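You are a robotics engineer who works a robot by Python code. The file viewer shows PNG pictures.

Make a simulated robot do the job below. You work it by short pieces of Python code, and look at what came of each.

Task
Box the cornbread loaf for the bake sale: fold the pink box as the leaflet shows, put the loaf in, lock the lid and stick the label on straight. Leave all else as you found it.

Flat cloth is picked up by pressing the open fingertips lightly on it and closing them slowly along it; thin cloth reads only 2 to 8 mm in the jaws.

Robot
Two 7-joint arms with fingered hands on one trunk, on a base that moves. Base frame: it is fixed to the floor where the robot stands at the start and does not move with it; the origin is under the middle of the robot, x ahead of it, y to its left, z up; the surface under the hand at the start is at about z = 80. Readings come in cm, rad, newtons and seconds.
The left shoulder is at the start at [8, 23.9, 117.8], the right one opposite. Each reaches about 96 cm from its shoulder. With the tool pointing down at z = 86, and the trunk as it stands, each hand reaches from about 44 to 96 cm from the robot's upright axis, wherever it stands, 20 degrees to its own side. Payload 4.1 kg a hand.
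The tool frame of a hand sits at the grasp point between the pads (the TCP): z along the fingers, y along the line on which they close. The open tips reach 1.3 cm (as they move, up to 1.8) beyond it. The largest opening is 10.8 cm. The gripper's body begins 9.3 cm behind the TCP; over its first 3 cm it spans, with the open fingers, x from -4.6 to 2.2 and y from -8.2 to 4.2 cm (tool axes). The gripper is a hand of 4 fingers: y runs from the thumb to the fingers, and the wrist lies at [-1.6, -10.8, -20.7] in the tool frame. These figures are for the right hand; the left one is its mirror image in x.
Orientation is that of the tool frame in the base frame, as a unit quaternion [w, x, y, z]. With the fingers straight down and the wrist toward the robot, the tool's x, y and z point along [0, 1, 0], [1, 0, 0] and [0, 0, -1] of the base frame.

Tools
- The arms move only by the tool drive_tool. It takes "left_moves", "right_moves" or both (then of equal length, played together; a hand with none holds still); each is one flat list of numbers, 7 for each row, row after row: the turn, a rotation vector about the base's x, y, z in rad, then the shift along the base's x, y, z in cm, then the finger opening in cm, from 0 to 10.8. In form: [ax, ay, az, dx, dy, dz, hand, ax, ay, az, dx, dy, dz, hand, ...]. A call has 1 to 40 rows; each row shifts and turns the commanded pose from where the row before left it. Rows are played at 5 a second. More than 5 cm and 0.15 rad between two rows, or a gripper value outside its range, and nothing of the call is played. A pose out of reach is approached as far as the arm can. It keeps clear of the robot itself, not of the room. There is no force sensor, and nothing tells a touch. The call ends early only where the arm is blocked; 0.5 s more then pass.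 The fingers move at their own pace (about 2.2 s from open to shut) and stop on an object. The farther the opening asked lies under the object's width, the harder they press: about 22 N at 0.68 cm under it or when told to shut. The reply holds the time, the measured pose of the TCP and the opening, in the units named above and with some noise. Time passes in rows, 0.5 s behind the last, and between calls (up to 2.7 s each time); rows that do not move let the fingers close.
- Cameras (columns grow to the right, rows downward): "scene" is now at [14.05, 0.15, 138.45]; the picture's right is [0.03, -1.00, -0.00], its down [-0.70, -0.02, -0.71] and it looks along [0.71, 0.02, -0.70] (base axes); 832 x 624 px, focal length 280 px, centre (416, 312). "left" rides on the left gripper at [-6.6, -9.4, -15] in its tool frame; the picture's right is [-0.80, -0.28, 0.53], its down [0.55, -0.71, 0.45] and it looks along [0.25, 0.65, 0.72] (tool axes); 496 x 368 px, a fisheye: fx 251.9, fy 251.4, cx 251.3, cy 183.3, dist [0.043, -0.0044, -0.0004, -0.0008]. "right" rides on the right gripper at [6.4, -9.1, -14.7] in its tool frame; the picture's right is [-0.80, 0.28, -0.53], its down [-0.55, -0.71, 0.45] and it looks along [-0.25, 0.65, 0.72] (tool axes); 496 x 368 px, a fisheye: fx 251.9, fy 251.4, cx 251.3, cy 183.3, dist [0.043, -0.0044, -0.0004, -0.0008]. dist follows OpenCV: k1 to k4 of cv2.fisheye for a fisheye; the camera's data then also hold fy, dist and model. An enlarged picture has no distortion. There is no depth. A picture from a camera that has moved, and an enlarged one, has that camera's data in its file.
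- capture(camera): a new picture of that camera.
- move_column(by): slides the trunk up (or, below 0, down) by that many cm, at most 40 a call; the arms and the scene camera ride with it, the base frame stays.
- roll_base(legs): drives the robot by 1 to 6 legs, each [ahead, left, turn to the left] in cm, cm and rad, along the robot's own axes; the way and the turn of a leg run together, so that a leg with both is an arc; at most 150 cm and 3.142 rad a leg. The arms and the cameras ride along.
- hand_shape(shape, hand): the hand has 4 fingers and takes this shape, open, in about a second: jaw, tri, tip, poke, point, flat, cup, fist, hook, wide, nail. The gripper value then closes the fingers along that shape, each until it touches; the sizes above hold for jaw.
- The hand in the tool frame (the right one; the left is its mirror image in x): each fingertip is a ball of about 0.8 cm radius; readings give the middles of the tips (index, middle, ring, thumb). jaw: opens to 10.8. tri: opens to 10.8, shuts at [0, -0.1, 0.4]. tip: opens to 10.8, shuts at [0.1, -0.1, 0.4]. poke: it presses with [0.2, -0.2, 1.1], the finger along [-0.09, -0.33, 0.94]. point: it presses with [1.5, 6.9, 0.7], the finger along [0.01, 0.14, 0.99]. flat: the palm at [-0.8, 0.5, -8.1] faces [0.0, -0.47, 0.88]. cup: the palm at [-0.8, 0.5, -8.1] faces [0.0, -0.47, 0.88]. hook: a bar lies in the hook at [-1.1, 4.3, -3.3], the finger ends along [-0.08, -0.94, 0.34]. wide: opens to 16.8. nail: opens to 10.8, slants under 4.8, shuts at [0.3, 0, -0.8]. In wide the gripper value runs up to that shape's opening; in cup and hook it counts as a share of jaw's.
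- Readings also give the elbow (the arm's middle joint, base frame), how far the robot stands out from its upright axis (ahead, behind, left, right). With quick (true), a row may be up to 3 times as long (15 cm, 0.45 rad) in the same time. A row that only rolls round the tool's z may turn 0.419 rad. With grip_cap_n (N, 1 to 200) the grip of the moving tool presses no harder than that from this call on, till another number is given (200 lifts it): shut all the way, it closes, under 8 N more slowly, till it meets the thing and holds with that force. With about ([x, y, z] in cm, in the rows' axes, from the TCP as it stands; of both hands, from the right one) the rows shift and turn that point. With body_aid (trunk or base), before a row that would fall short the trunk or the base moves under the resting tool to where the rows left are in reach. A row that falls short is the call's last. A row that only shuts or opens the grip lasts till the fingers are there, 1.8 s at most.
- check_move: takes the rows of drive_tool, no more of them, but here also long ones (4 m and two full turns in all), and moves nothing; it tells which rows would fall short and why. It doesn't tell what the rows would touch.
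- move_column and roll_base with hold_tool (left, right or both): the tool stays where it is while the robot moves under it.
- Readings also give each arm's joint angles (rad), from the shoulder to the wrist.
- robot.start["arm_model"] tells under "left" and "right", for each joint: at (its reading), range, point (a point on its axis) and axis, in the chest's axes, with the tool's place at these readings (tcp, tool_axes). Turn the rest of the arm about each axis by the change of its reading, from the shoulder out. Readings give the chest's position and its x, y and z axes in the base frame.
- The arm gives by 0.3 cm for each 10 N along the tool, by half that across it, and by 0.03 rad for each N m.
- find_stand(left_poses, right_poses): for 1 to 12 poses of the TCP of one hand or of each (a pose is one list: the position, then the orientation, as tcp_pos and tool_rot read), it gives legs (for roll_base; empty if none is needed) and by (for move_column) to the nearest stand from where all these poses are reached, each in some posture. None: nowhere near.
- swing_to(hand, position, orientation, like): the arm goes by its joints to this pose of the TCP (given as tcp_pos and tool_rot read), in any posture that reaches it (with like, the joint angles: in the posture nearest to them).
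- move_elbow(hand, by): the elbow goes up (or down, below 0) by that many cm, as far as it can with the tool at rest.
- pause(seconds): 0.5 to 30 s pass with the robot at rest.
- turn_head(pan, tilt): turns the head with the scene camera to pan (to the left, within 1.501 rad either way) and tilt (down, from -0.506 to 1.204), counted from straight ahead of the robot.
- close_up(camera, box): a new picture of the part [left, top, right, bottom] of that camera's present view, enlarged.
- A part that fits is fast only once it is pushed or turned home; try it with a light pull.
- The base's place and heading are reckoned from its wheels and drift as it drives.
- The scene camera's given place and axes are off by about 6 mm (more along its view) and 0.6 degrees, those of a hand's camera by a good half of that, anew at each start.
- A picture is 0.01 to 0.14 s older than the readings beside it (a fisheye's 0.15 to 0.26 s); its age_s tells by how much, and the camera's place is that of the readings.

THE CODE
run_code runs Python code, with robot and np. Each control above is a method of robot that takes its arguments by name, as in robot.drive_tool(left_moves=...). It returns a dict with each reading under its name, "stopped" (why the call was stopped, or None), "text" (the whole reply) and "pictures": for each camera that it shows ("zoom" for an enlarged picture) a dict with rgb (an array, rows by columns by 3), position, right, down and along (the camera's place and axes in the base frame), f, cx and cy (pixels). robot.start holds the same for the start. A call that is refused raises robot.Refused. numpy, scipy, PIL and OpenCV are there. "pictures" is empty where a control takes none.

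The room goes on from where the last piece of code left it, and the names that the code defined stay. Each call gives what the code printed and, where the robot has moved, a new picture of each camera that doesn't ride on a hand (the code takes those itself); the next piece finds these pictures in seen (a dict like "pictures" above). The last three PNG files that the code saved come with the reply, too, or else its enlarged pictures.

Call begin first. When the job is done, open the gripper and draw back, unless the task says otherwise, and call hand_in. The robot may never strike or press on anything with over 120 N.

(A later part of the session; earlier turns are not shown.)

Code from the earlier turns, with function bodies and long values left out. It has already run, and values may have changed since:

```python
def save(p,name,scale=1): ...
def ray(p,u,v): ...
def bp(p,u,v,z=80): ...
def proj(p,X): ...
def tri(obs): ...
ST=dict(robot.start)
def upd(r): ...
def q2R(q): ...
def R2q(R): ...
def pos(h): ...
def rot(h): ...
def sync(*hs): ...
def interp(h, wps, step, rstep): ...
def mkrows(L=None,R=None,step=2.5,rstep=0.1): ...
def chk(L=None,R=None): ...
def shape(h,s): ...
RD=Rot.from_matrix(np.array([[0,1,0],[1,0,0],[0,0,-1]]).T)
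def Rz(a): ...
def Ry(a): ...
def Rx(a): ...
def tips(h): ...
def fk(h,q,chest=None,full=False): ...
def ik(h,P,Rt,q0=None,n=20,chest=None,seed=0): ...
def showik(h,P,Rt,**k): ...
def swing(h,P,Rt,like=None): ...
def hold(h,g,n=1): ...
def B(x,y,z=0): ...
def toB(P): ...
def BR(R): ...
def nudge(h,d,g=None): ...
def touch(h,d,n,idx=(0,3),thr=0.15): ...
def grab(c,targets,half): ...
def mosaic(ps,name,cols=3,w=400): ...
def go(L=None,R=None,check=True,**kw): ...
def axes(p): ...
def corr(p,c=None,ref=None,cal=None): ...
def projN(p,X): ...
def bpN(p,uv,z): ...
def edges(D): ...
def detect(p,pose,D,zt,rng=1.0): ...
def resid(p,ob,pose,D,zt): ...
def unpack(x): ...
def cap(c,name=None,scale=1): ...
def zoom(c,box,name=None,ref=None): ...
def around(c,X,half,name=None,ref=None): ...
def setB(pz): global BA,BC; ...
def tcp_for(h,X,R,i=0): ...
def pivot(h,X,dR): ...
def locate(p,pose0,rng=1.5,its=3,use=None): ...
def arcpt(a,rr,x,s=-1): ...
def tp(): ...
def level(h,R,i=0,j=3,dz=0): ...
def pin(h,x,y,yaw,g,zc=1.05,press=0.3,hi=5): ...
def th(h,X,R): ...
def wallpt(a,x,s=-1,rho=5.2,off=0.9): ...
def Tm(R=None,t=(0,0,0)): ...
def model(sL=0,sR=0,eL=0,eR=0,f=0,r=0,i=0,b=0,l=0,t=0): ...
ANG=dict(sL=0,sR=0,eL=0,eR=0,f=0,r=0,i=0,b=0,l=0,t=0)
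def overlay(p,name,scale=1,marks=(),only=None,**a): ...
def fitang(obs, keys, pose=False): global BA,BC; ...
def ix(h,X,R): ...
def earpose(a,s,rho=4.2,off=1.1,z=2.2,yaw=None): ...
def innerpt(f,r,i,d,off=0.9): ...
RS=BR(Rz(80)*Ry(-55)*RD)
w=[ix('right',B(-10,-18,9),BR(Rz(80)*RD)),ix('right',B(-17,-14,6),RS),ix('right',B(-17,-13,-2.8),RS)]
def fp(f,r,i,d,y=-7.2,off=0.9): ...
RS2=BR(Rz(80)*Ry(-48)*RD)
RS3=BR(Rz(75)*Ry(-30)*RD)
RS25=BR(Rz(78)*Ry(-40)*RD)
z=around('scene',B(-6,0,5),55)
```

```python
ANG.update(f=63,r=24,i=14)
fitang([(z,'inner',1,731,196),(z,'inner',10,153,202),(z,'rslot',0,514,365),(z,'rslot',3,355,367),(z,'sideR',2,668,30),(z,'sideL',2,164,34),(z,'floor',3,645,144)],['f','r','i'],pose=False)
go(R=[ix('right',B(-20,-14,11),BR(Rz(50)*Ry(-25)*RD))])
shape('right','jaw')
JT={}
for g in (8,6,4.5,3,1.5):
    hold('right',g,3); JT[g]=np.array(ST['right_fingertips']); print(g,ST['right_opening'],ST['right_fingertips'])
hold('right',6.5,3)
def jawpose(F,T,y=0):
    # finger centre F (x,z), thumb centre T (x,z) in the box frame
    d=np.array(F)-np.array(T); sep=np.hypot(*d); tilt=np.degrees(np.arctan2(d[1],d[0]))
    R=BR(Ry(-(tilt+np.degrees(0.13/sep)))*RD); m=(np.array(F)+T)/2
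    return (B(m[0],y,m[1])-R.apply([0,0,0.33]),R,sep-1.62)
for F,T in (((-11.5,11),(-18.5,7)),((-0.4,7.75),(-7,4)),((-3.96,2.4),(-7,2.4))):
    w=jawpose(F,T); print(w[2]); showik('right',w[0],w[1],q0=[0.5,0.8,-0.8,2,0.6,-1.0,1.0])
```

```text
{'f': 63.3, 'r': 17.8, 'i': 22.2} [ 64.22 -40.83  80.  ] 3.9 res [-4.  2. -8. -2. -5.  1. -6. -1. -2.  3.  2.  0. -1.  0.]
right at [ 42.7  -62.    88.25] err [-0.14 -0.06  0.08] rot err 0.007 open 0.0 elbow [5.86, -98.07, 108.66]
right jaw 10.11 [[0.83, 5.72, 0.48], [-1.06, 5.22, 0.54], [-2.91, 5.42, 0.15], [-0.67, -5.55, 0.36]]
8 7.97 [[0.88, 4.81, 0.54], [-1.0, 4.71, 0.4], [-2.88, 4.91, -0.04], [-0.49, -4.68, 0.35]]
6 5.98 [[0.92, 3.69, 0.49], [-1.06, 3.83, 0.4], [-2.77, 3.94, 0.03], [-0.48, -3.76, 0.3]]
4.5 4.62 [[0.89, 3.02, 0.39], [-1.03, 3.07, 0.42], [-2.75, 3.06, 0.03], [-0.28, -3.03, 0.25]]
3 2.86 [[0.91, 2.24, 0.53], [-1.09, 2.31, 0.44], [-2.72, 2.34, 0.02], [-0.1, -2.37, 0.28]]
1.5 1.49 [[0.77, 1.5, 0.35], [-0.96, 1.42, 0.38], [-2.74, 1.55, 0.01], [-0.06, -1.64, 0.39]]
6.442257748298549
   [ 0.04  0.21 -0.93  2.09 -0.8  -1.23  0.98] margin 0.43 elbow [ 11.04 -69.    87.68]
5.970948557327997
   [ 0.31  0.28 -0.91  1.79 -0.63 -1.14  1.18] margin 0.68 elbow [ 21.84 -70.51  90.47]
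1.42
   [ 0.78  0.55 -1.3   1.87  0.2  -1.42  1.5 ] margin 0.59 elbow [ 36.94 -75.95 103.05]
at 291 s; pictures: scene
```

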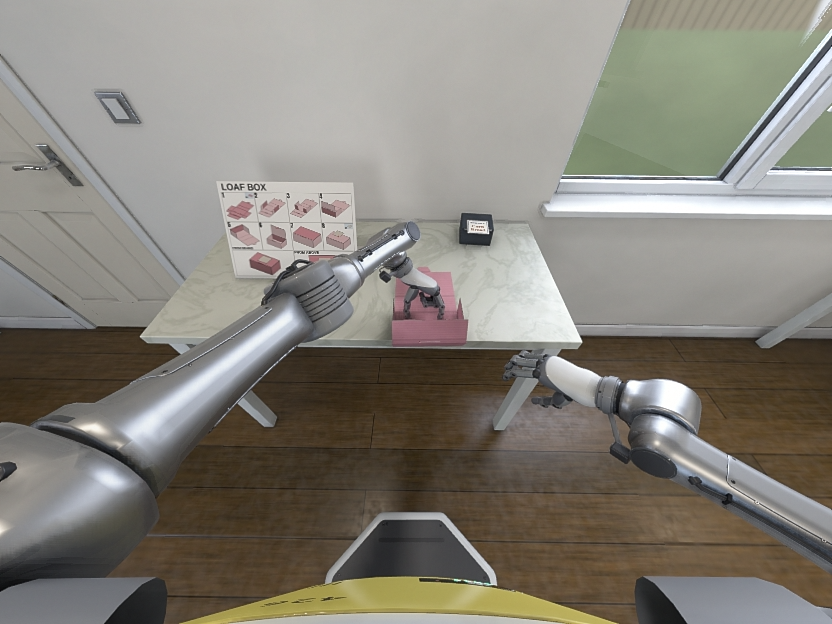

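```python
fitang([(z,'inner',1,731,196),(z,'inner',10,153,202),(z,'rslot',0,514,365),(z,'rslot',3,355,367),(z,'sideR',2,668,30),(z,'sideL',2,164,34),(z,'floor',3,645,144)],['f','r','i'],pose=True)
w=jawpose((-14,11),(-21,7)); chk(R=[w]); go(R=[w])
z=around('scene',B(0,0,4),50); overlay(z,'a.png')
p=cap('left'); overlay(p,'b.png',2)
overlay(cap('right'),'c.png',1.6)
```

```text
{'f': 64.2, 'r': -4.3, 'i': 48.3} [ 64.26 -40.93  80.  ] 4.47 res [-0. -0. -1.  0.  1.  0. -0. -0. -1.  1.  3.  1. -0. -2.]
every row is in reach
right fingertips at the last pose, as now bent (base frame): [[50.2, -41.2, 91.1], [50.3, -43.0, 91.1], [50.3, -44.8, 91.4], [43.4, -43.0, 87.1]]
right at [ 46.65 -42.22  89.33] err [0.01 0.09 0.05] rot err 0.004 open 6.4 elbow [-1.1, -57.99, 88.5]
at 293 s; pictures: scene, a.png, b.png, c.png
```

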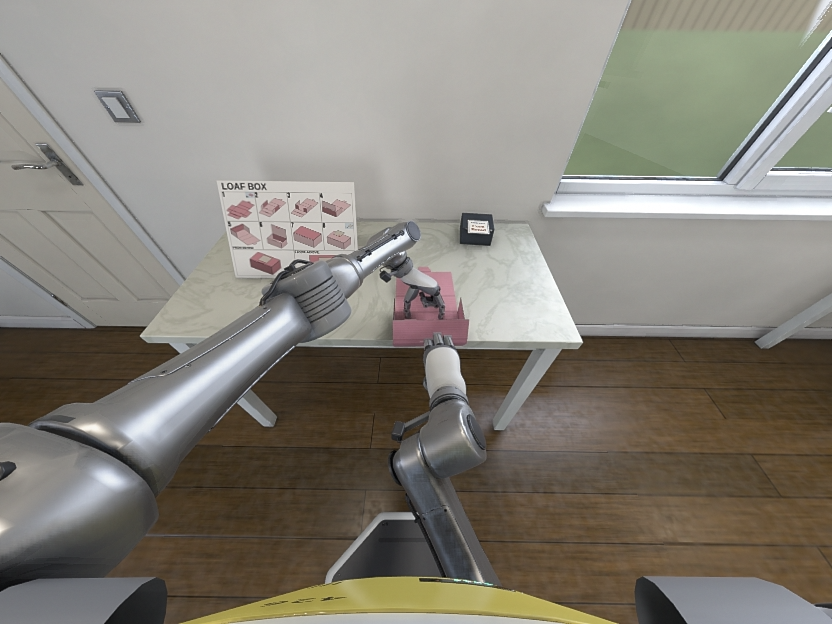

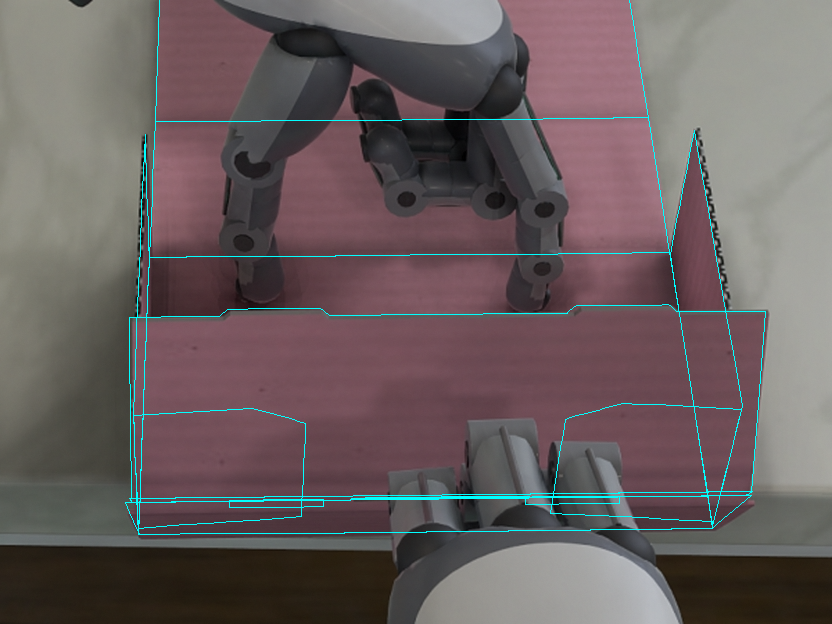

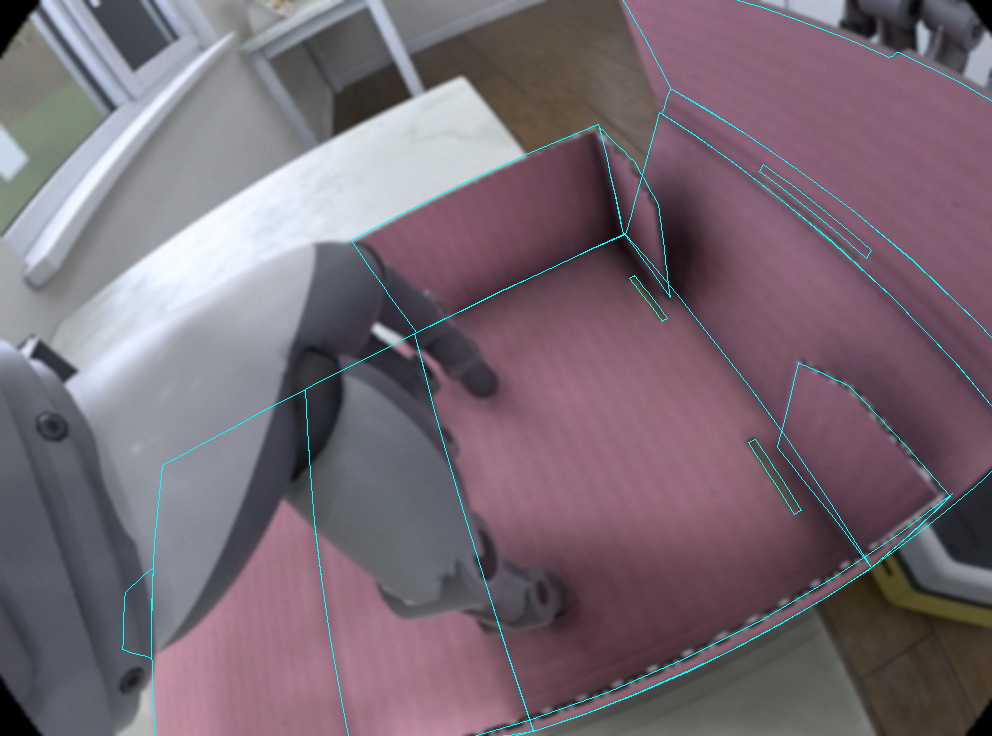

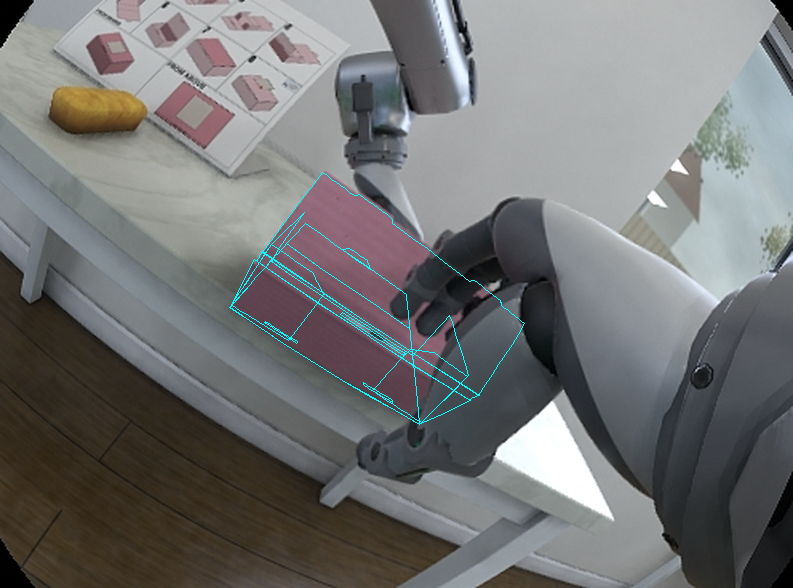

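```python
def FT(s,d,off,tilt=None,T=None,sep=8.0):
    F=innerpt(*s,d,off)
    if T is None: T=F-sep*np.array([np.cos(np.radians(tilt)),np.sin(np.radians(tilt))])
    return jawpose(F,T,0.3)
W1=[FT((60,20,18),4,1.3,30),FT((75,22,18),4,1.1,31),FT((88,26,20),4,1.0,32),FT((90,36,24),4.2,1.0,33),FT((90,44,29),4.4,0.95,33),FT((90,51,35),4.4,0.9,T=(-7.3,4.8)),FT((90,58,42),4.4,0.9,T=(-7.05,4.1)),FT((90,63,47),4.4,0.9,T=(-7.05,3.8))]
print([round(w[2],1) for w in W1])
go(R=W1,step=0.8,rstep=0.05); print([toB(t) for t in tips('right')])
ANG.update(f=90,r=63,i=47)
overlay(around('scene',B(-2,0,4),50),'a.png'); overlay(cap('left'),'b.png',1.6); overlay(cap('right'),'c.png',1.6)
```

```text
[np.float64(6.4), np.float64(6.4), np.float64(6.4), np.float64(6.4), np.float64(6.4), np.float64(6.0), np.float64(5.8), np.float64(5.5)]
right at [ 60.23 -40.9   85.81] err [-0.07  0.04  0.24] rot err 0.005 open 5.56 elbow [20.33, -68.02, 89.38]
[array([-0.69,  1.25,  6.98]), array([-0.54, -0.59,  6.88]), array([-0.75, -2.42,  7.29]), array([-7.17,  0.04,  3.97])]
at 299 s; pictures: scene, a.png, b.png, c.png
```

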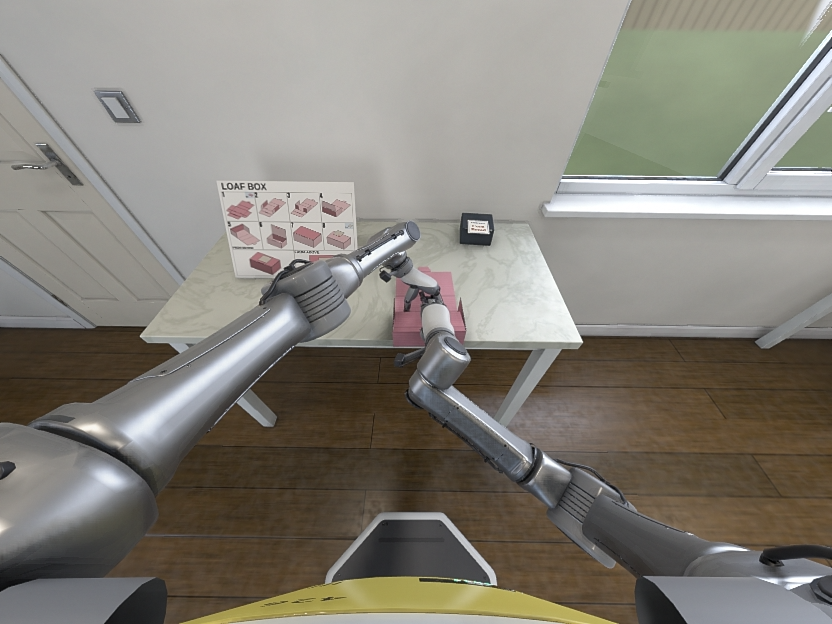

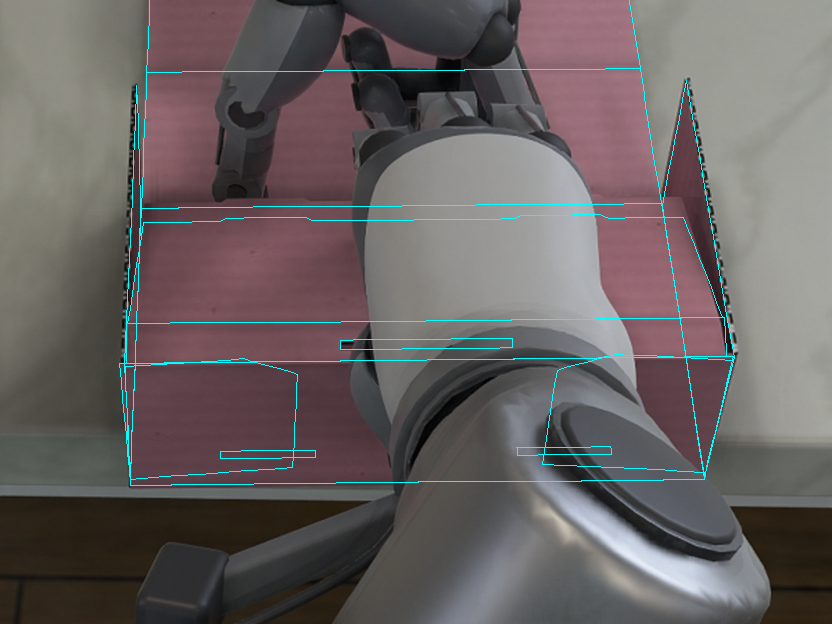

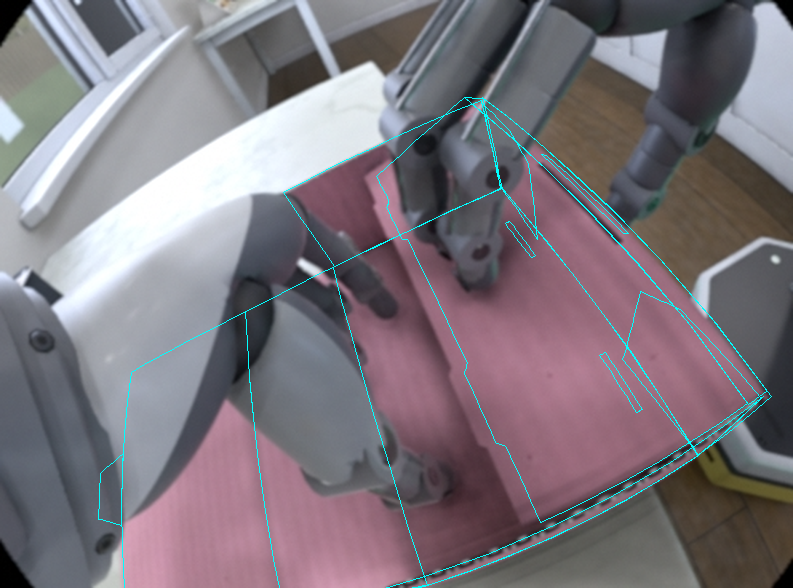

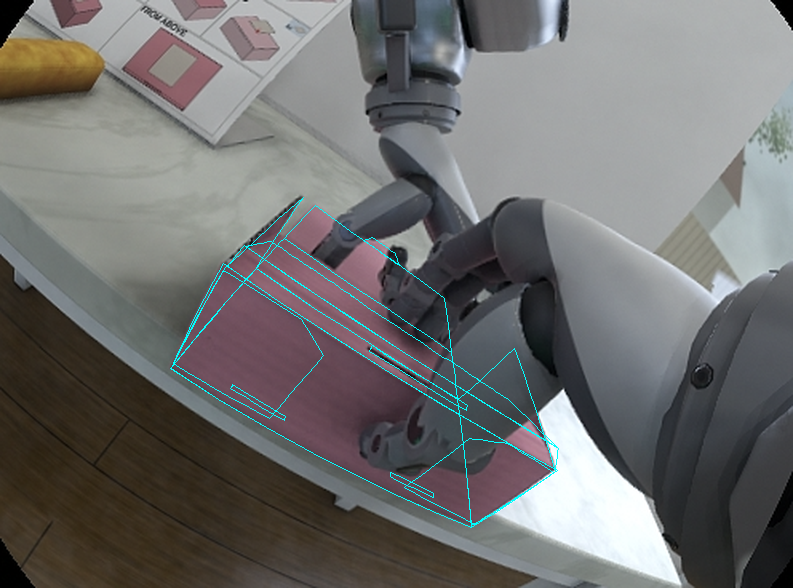

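```python
W2=[FT((90,68,54),4.5,0.95,T=(-7.05,3.6)),FT((90,73,61),4.5,0.95,T=(-7.05,3.3)),FT((90,78,68),4.5,0.95,T=(-7.05,3.0)),FT((90,82,74),4.5,0.95,T=(-7.05,2.8)),FT((90,84,78),4.5,0.95,T=(-7.05,2.7))]
print([round(float(w[2]),1) for w in W2])
go(R=W2,step=0.4,rstep=0.04); print([toB(t) for t in tips('right')])
ANG.update(f=90,r=84,i=78)
overlay(around('scene',B(-2,0,4),50),'a.png'); p=cap('left'); overlay(p,'b.png',1.6); around('left',B(-4,3,2),80,'c.png',ref=p)
```

```text
[5.1, 4.6, 3.9, 3.3, 2.9]
right at [ 59.34 -41.01  83.37] err [-0.07  0.    0.2 ] rot err 0.004 open 3.1 elbow [25.6, -67.53, 91.35]
[array([-2.78,  1.11,  3.22]), array([-2.79, -0.66,  3.2 ]), array([-2.68, -2.33,  3.54]), array([-6.77,  0.15,  2.99])]
at 301 s; pictures: scene, a.png, b.png, c.png
```

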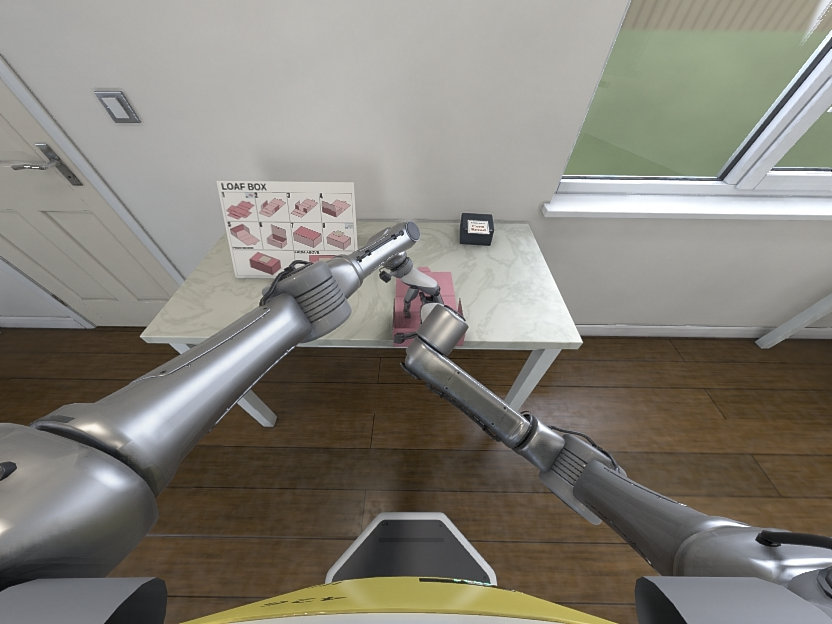

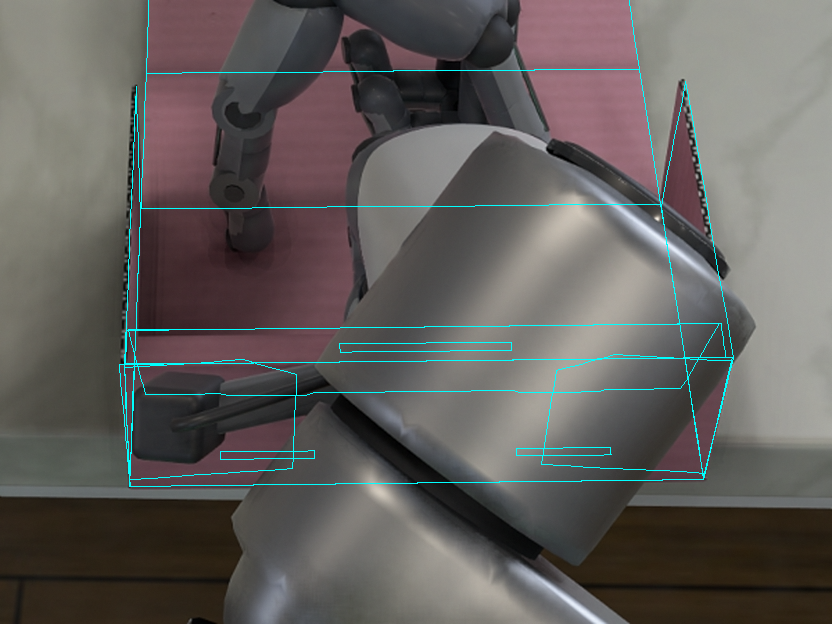

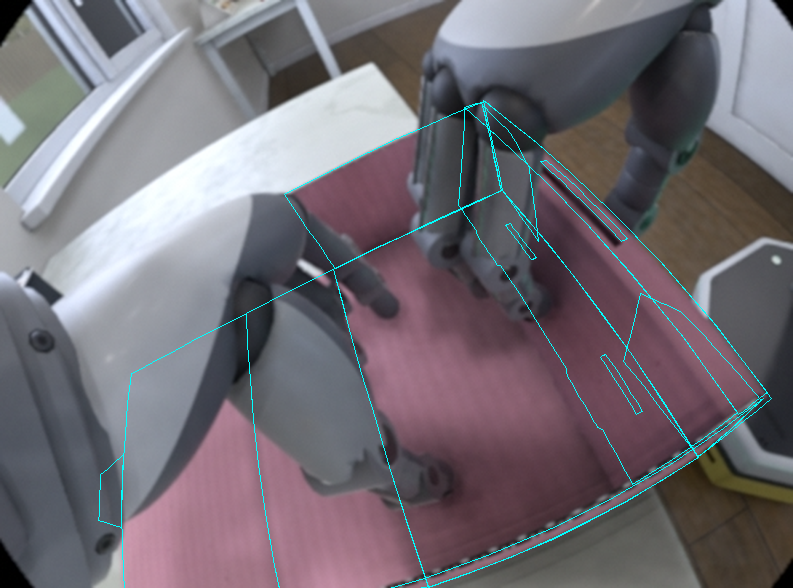

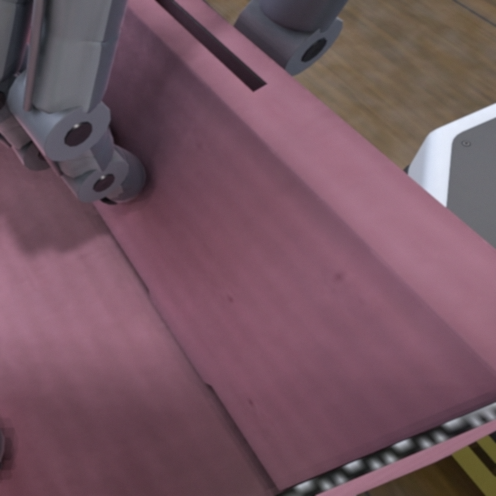

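```python
ims=[]
for xf in (-3.05,-3.45,-3.85,-4.2):
    w=jawpose((xf,2.7),(-7.1,2.6),0.3)
    go(R=[w],step=1,rstep=0.14,quiet=True); hold('right',w[2],1)
    print(round(w[2],2),ST['right_opening'],[toB(t) for t in tips('right')[[0,1,3]]])
    ims.append(around('left',B(-4.5,5,1),45))
mosaic(ims,'a.png',cols=2,w=496)
ANG.update(r=90,i=90); overlay(cap('left'),'b.png',1.6)
```

```text
2.43 2.65 [array([-3.  ,  1.25,  3.13]), array([-2.96, -0.65,  3.1 ]), array([-6.9 ,  0.26,  3.05])]
2.03 2.42 [array([-3.72,  1.34,  3.09]), array([-3.56, -0.45,  3.05]), array([-7.05,  0.41,  3.01])]
1.63 2.1 [array([-3.93,  1.24,  3.06]), array([-3.98, -0.66,  3.06]), array([-6.96,  0.4 ,  2.86])]
1.28 1.74 [array([-4.34,  1.2 ,  2.91]), array([-4.22, -0.51,  2.88]), array([-6.93,  0.45,  2.93])]
at 308 s; pictures: scene, a.png, b.png
```

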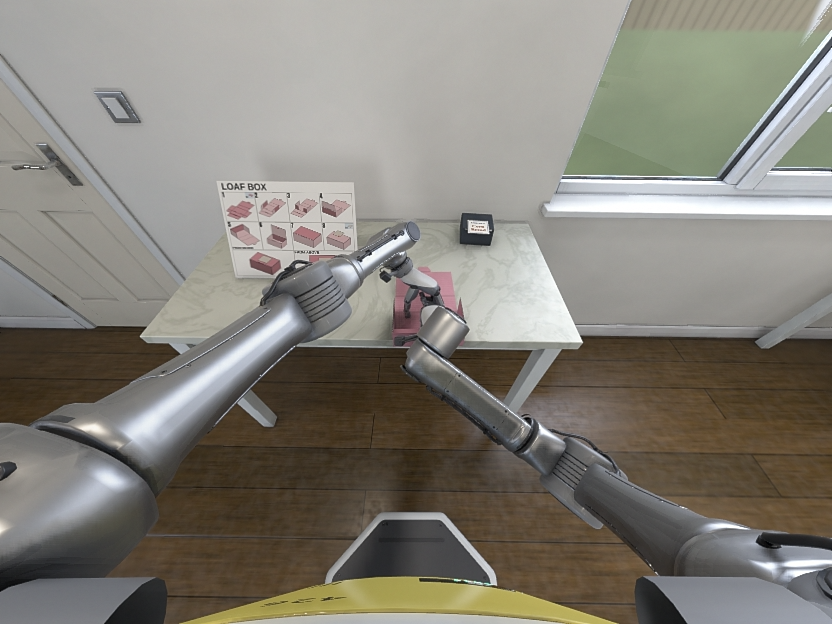

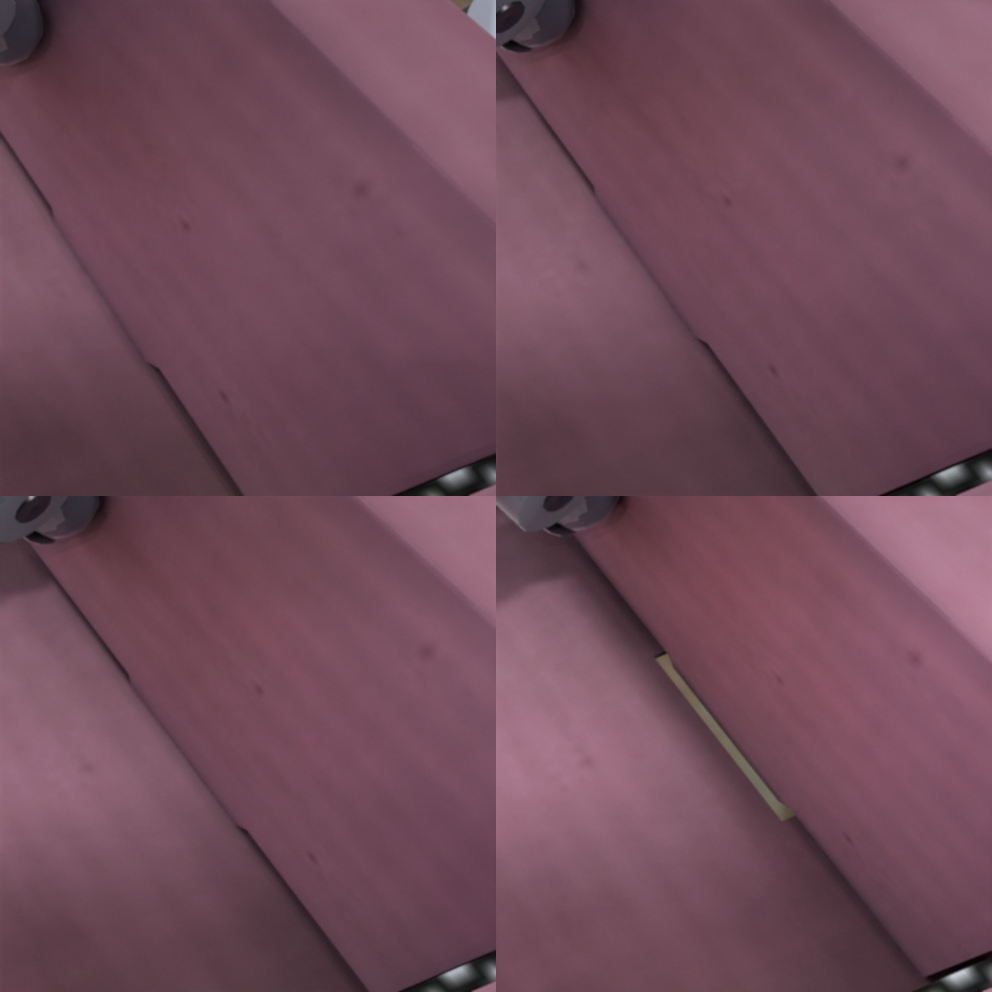

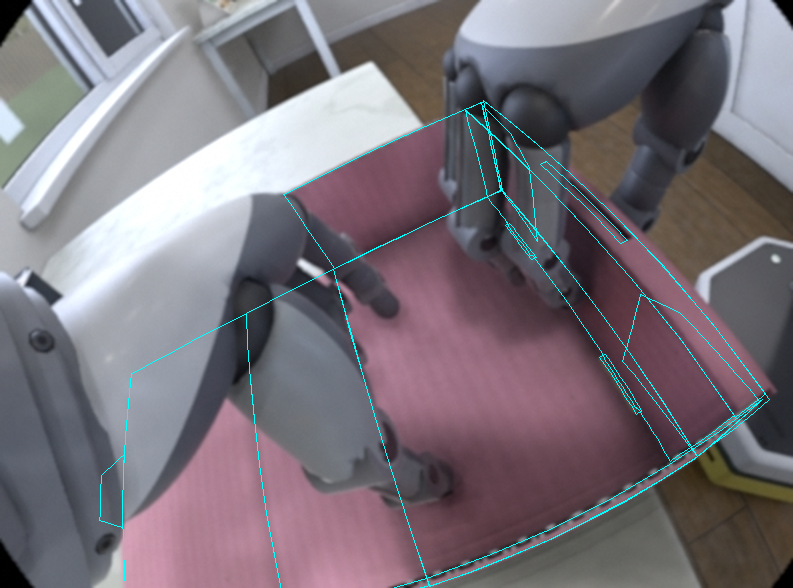

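```python
ims=[around('left',B(-4.9,5,0.3),30)]
w=jawpose((-3.9,2.6),(-7.15,2.5),0.3)
go(R=[w],step=1,rstep=0.14,quiet=True); hold('right',w[2],1)
print(round(w[2],2),ST['right_opening'],[toB(t) for t in tips('right')[[0,1,3]]]); ims.append(around('left',B(-4.9,5,0.3),30))
for k in range(2):
    nudge('right',[0,0,-0.2]); print(ST['right_opening'],[toB(t) for t in tips('right')[[0,1,3]]]); ims.append(around('left',B(-4.9,5,0.3),30))
mosaic(ims,'a.png',cols=2,w=496)
overlay(cap('left'),'b.png',1.6); overlay(cap('right'),'c.png',1.6)
```

```text
1.63 1.83 [array([-3.92,  1.23,  2.69]), array([-3.86, -0.57,  2.73]), array([-7.07,  0.31,  2.56])]
1.76 [array([-4.07,  1.19,  2.47]), array([-4.01, -0.61,  2.51]), array([-7.19,  0.21,  2.34])]
1.76 [array([-4.1 ,  1.26,  2.34]), array([-4.04, -0.54,  2.38]), array([-7.23,  0.27,  2.21])]
at 310 s; pictures: scene, a.png, b.png, c.png
```

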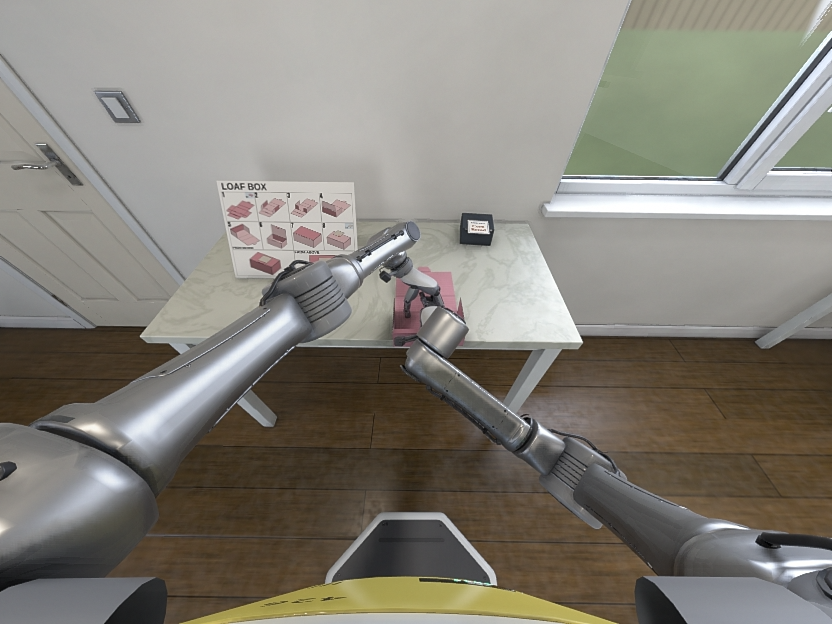

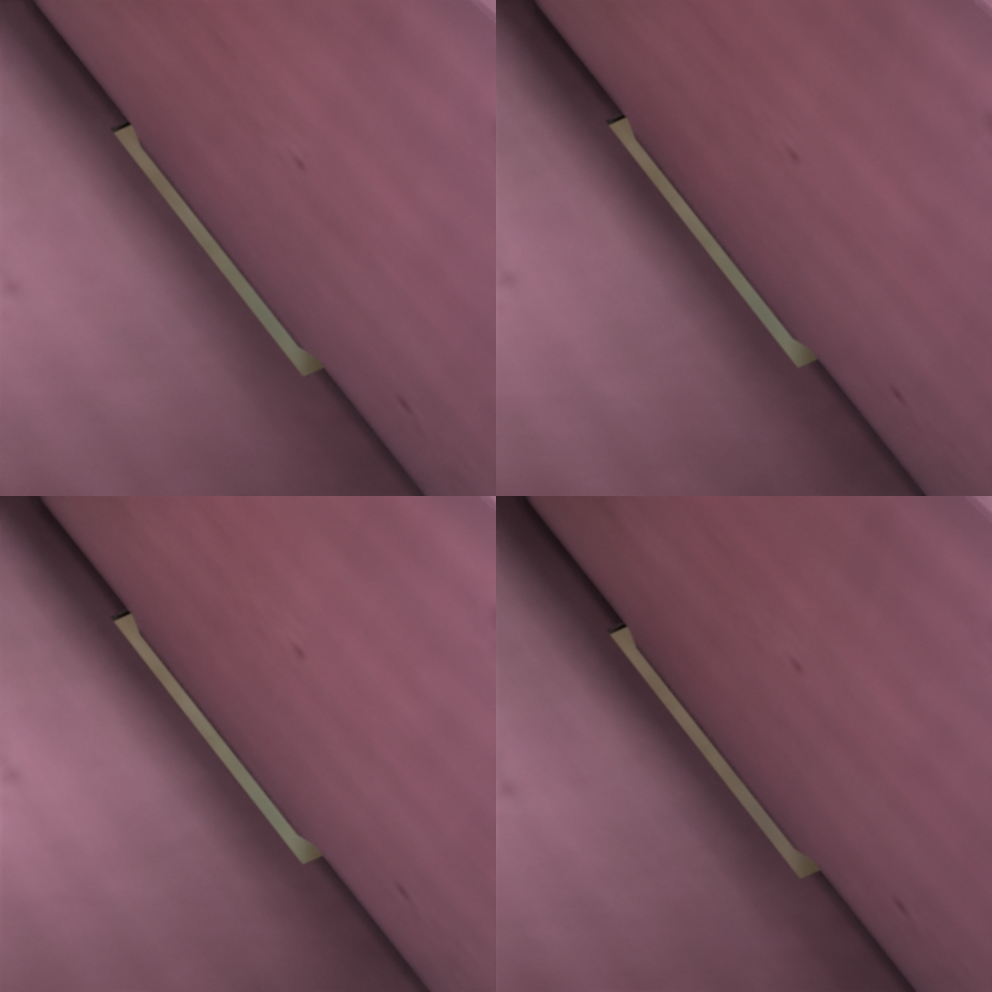

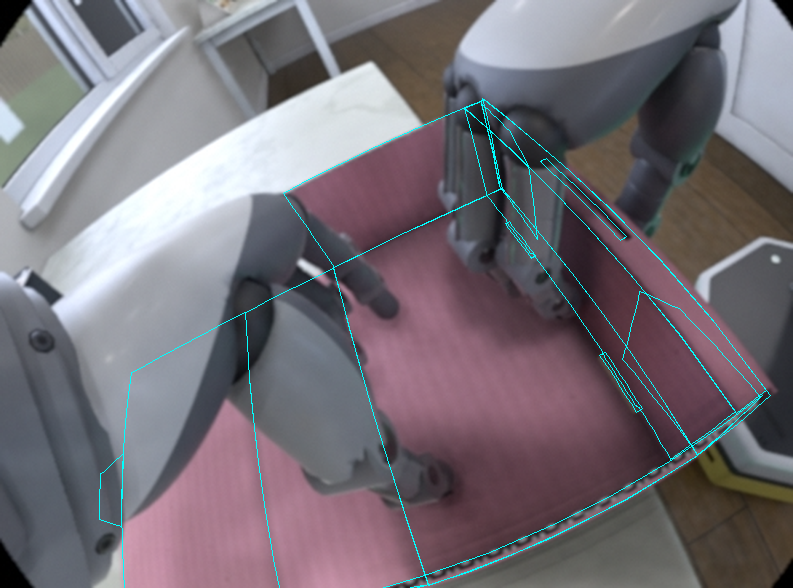

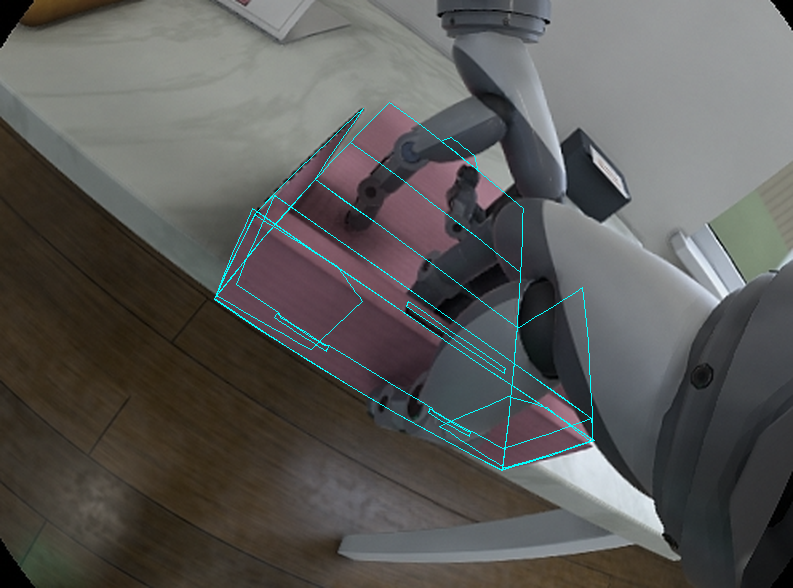

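```python
hold('right',2.4,2); a=around('left',B(-4.9,5,0.3),30); print(ST['right_opening'])
hold('right',4.5,2); b=around('left',B(-4.9,5,0.3),30)
robot.pause(seconds=2); c=around('left',B(-4.9,5,0.3),30)
mosaic([a,b,c],'a.png',cols=3,w=400)
overlay(cap('left'),'b.png',1.6); overlay(cap('right'),'c.png',1.6)
```

```text
2.48
at 315 s; pictures: scene, a.png, b.png, c.png
```

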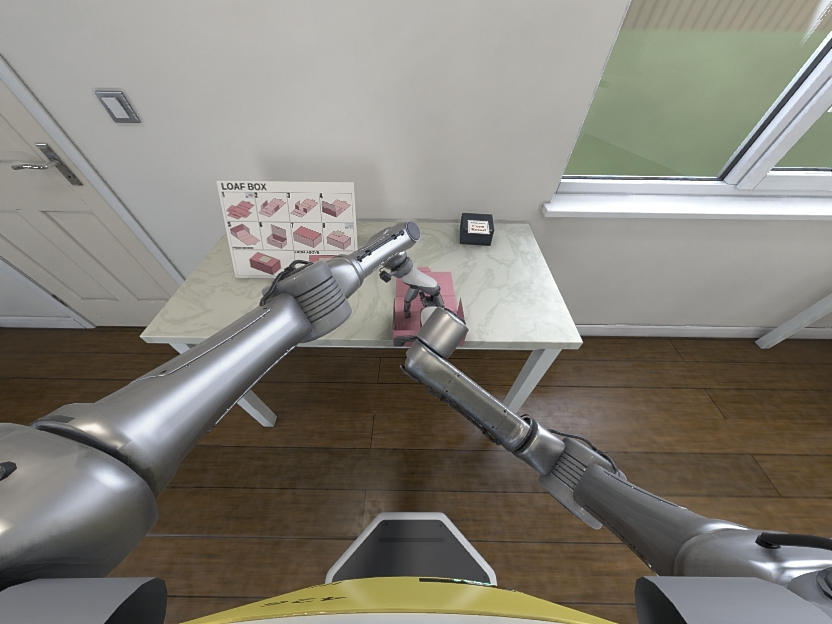

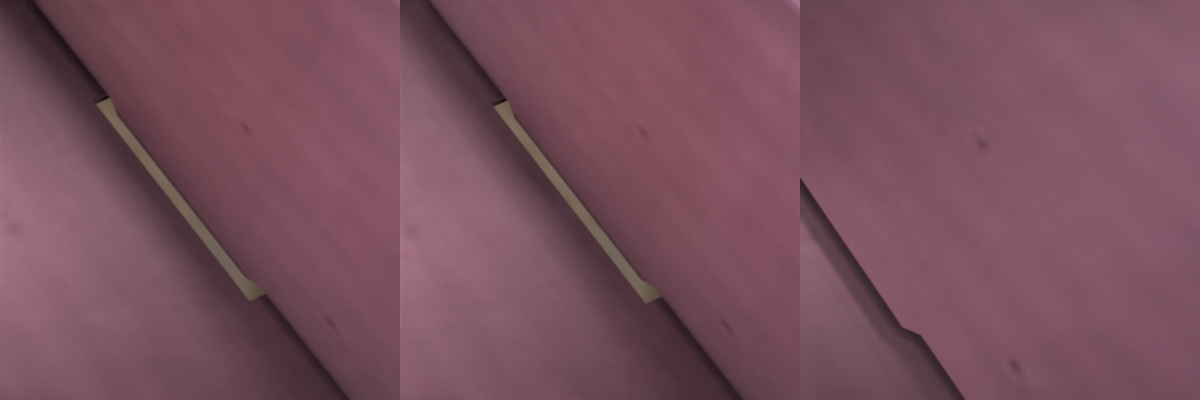

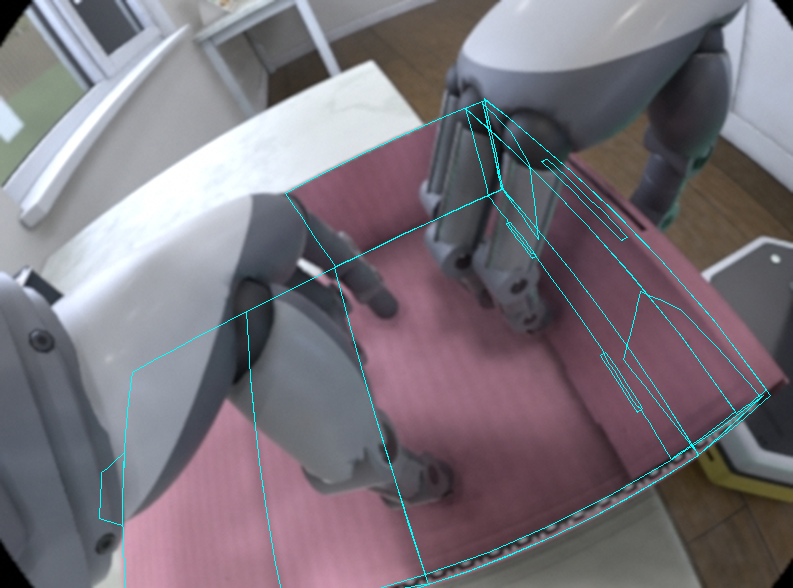

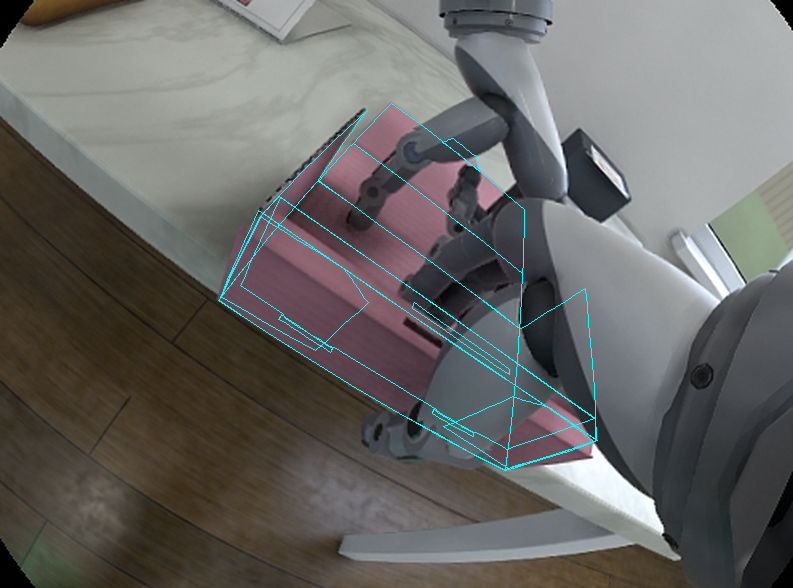

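```python
w=jawpose((-2.2,4.3),(-8.3,4.2),0.3); go(R=[w],step=0.6,quiet=True)
ims=[]
for xf,xt,zz in ((-2.8,-7.2,4.2),(-3.3,-6.9,4.0),(-3.7,-6.85,3.7),(-4.05,-6.8,3.4),(-4.4,-6.8,3.1)):
    w=jawpose((xf,zz),(xt,zz-0.1),0.3)
    go(R=[w],step=2,rstep=0.14,quiet=True); hold('right',w[2],1); robot.pause(seconds=0.5)
    print(round(w[2],2),ST['right_opening'],[toB(t) for t in tips('right')[[0,1,3]]])
    ims.append(around('left',B(-4.9,5,1.5),55))
mosaic(ims,'a.png',cols=3,w=400)
overlay(cap('left'),'b.png',1.6); around('left',B(-4.9,5,0.3),30,'c.png')
```

```text
2.78 3.09 [array([-3.18,  1.04,  4.14]), array([-2.85, -0.77,  4.35]), array([-6.89,  0.22,  4.22])]
1.98 2.02 [array([-3.57,  1.12,  4.02]), array([-3.1 , -0.61,  4.03]), array([-6.66,  0.29,  3.94])]
1.53 1.54 [array([-3.97,  1.19,  3.77]), array([-3.69, -0.62,  3.82]), array([-6.62,  0.41,  3.74])]
1.13 1.64 [array([-3.98,  1.13,  3.8 ]), array([-3.87, -0.66,  3.77]), array([-6.53,  0.38,  3.61])]
0.78 1.37 [array([-4.22,  1.23,  3.78]), array([-4.03, -0.76,  3.9 ]), array([-6.66,  0.31,  3.72])]
at 326 s; pictures: scene, a.png, b.png, c.png
```

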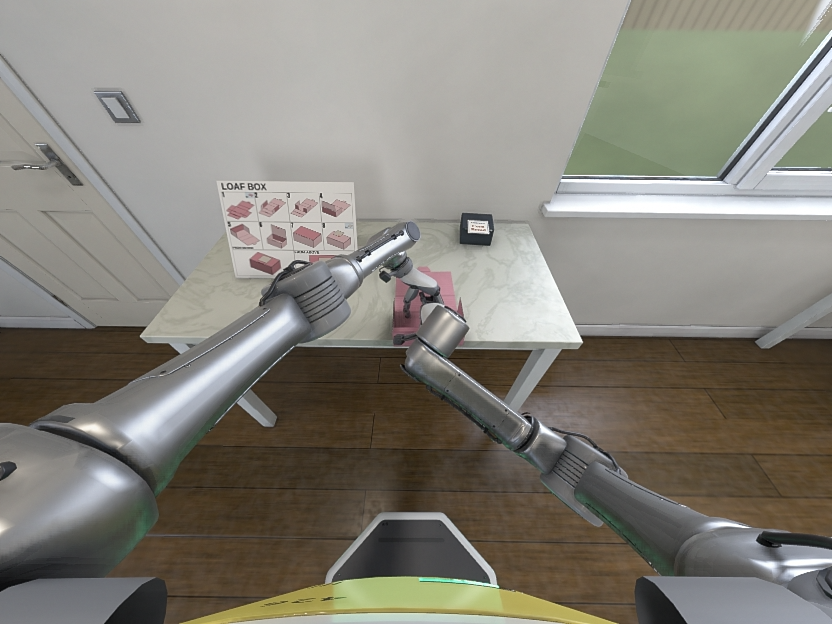

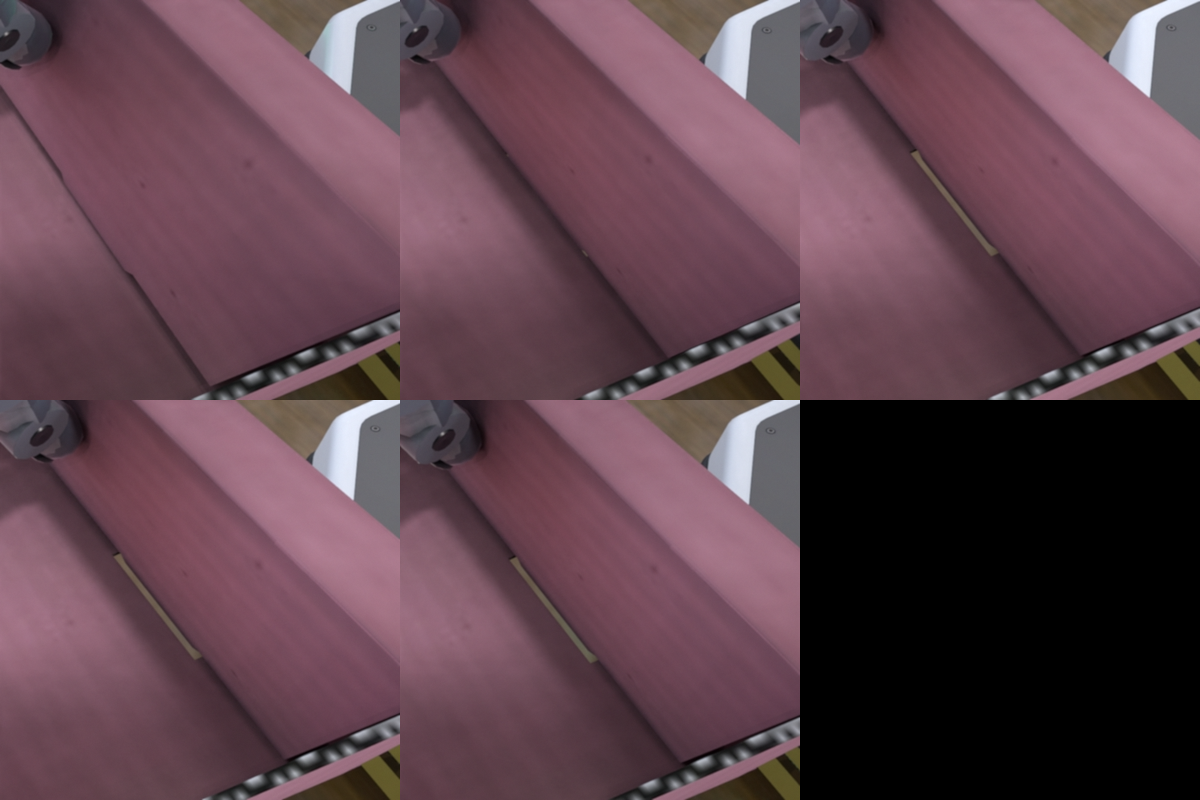

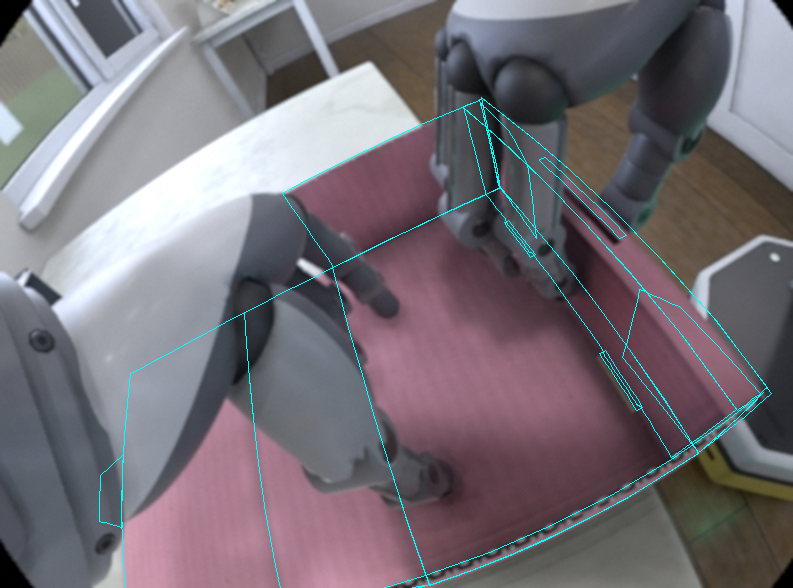

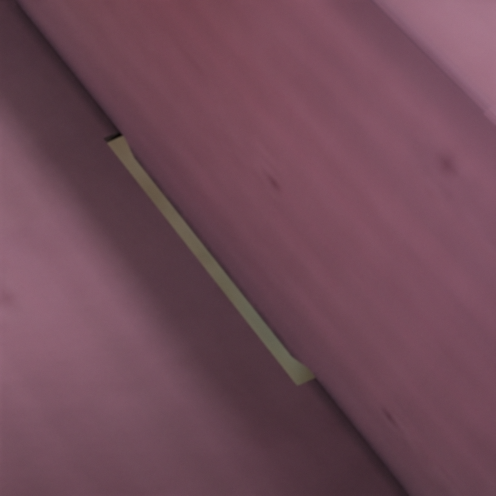

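```python
ims=[around('left',B(-5.2,5,3),70)]
nudge('right',[0,0,0.5]); ims.append(around('left',B(-5.2,5,3),70))
hold('right',2.0,1); ims.append(around('left',B(-5.2,5,3),70)); print(ST['t'],ST['right_opening'])
hold('right',3.4,1); ims.append(around('left',B(-5.2,5,3),70)); print(ST['t'],ST['right_opening'],[toB(t) for t in tips('right')[[0,1,3]]])
for k in range(5):
    upd(robot.pause(seconds=0.5 if k<3 else 2)); ims.append(around('left',B(-5.2,5,3),70)); print(ST['t'])
mosaic(ims,'a.png',cols=3,w=400)
```

```text
328.2 1.94
329.2 3.37 [array([-3.15,  1.31,  3.77]), array([-3.04, -0.56,  3.74]), array([-8.05,  0.18,  3.4 ])]
329.7
330.2
330.7
332.7
334.7
at 335 s; pictures: scene, a.png
```

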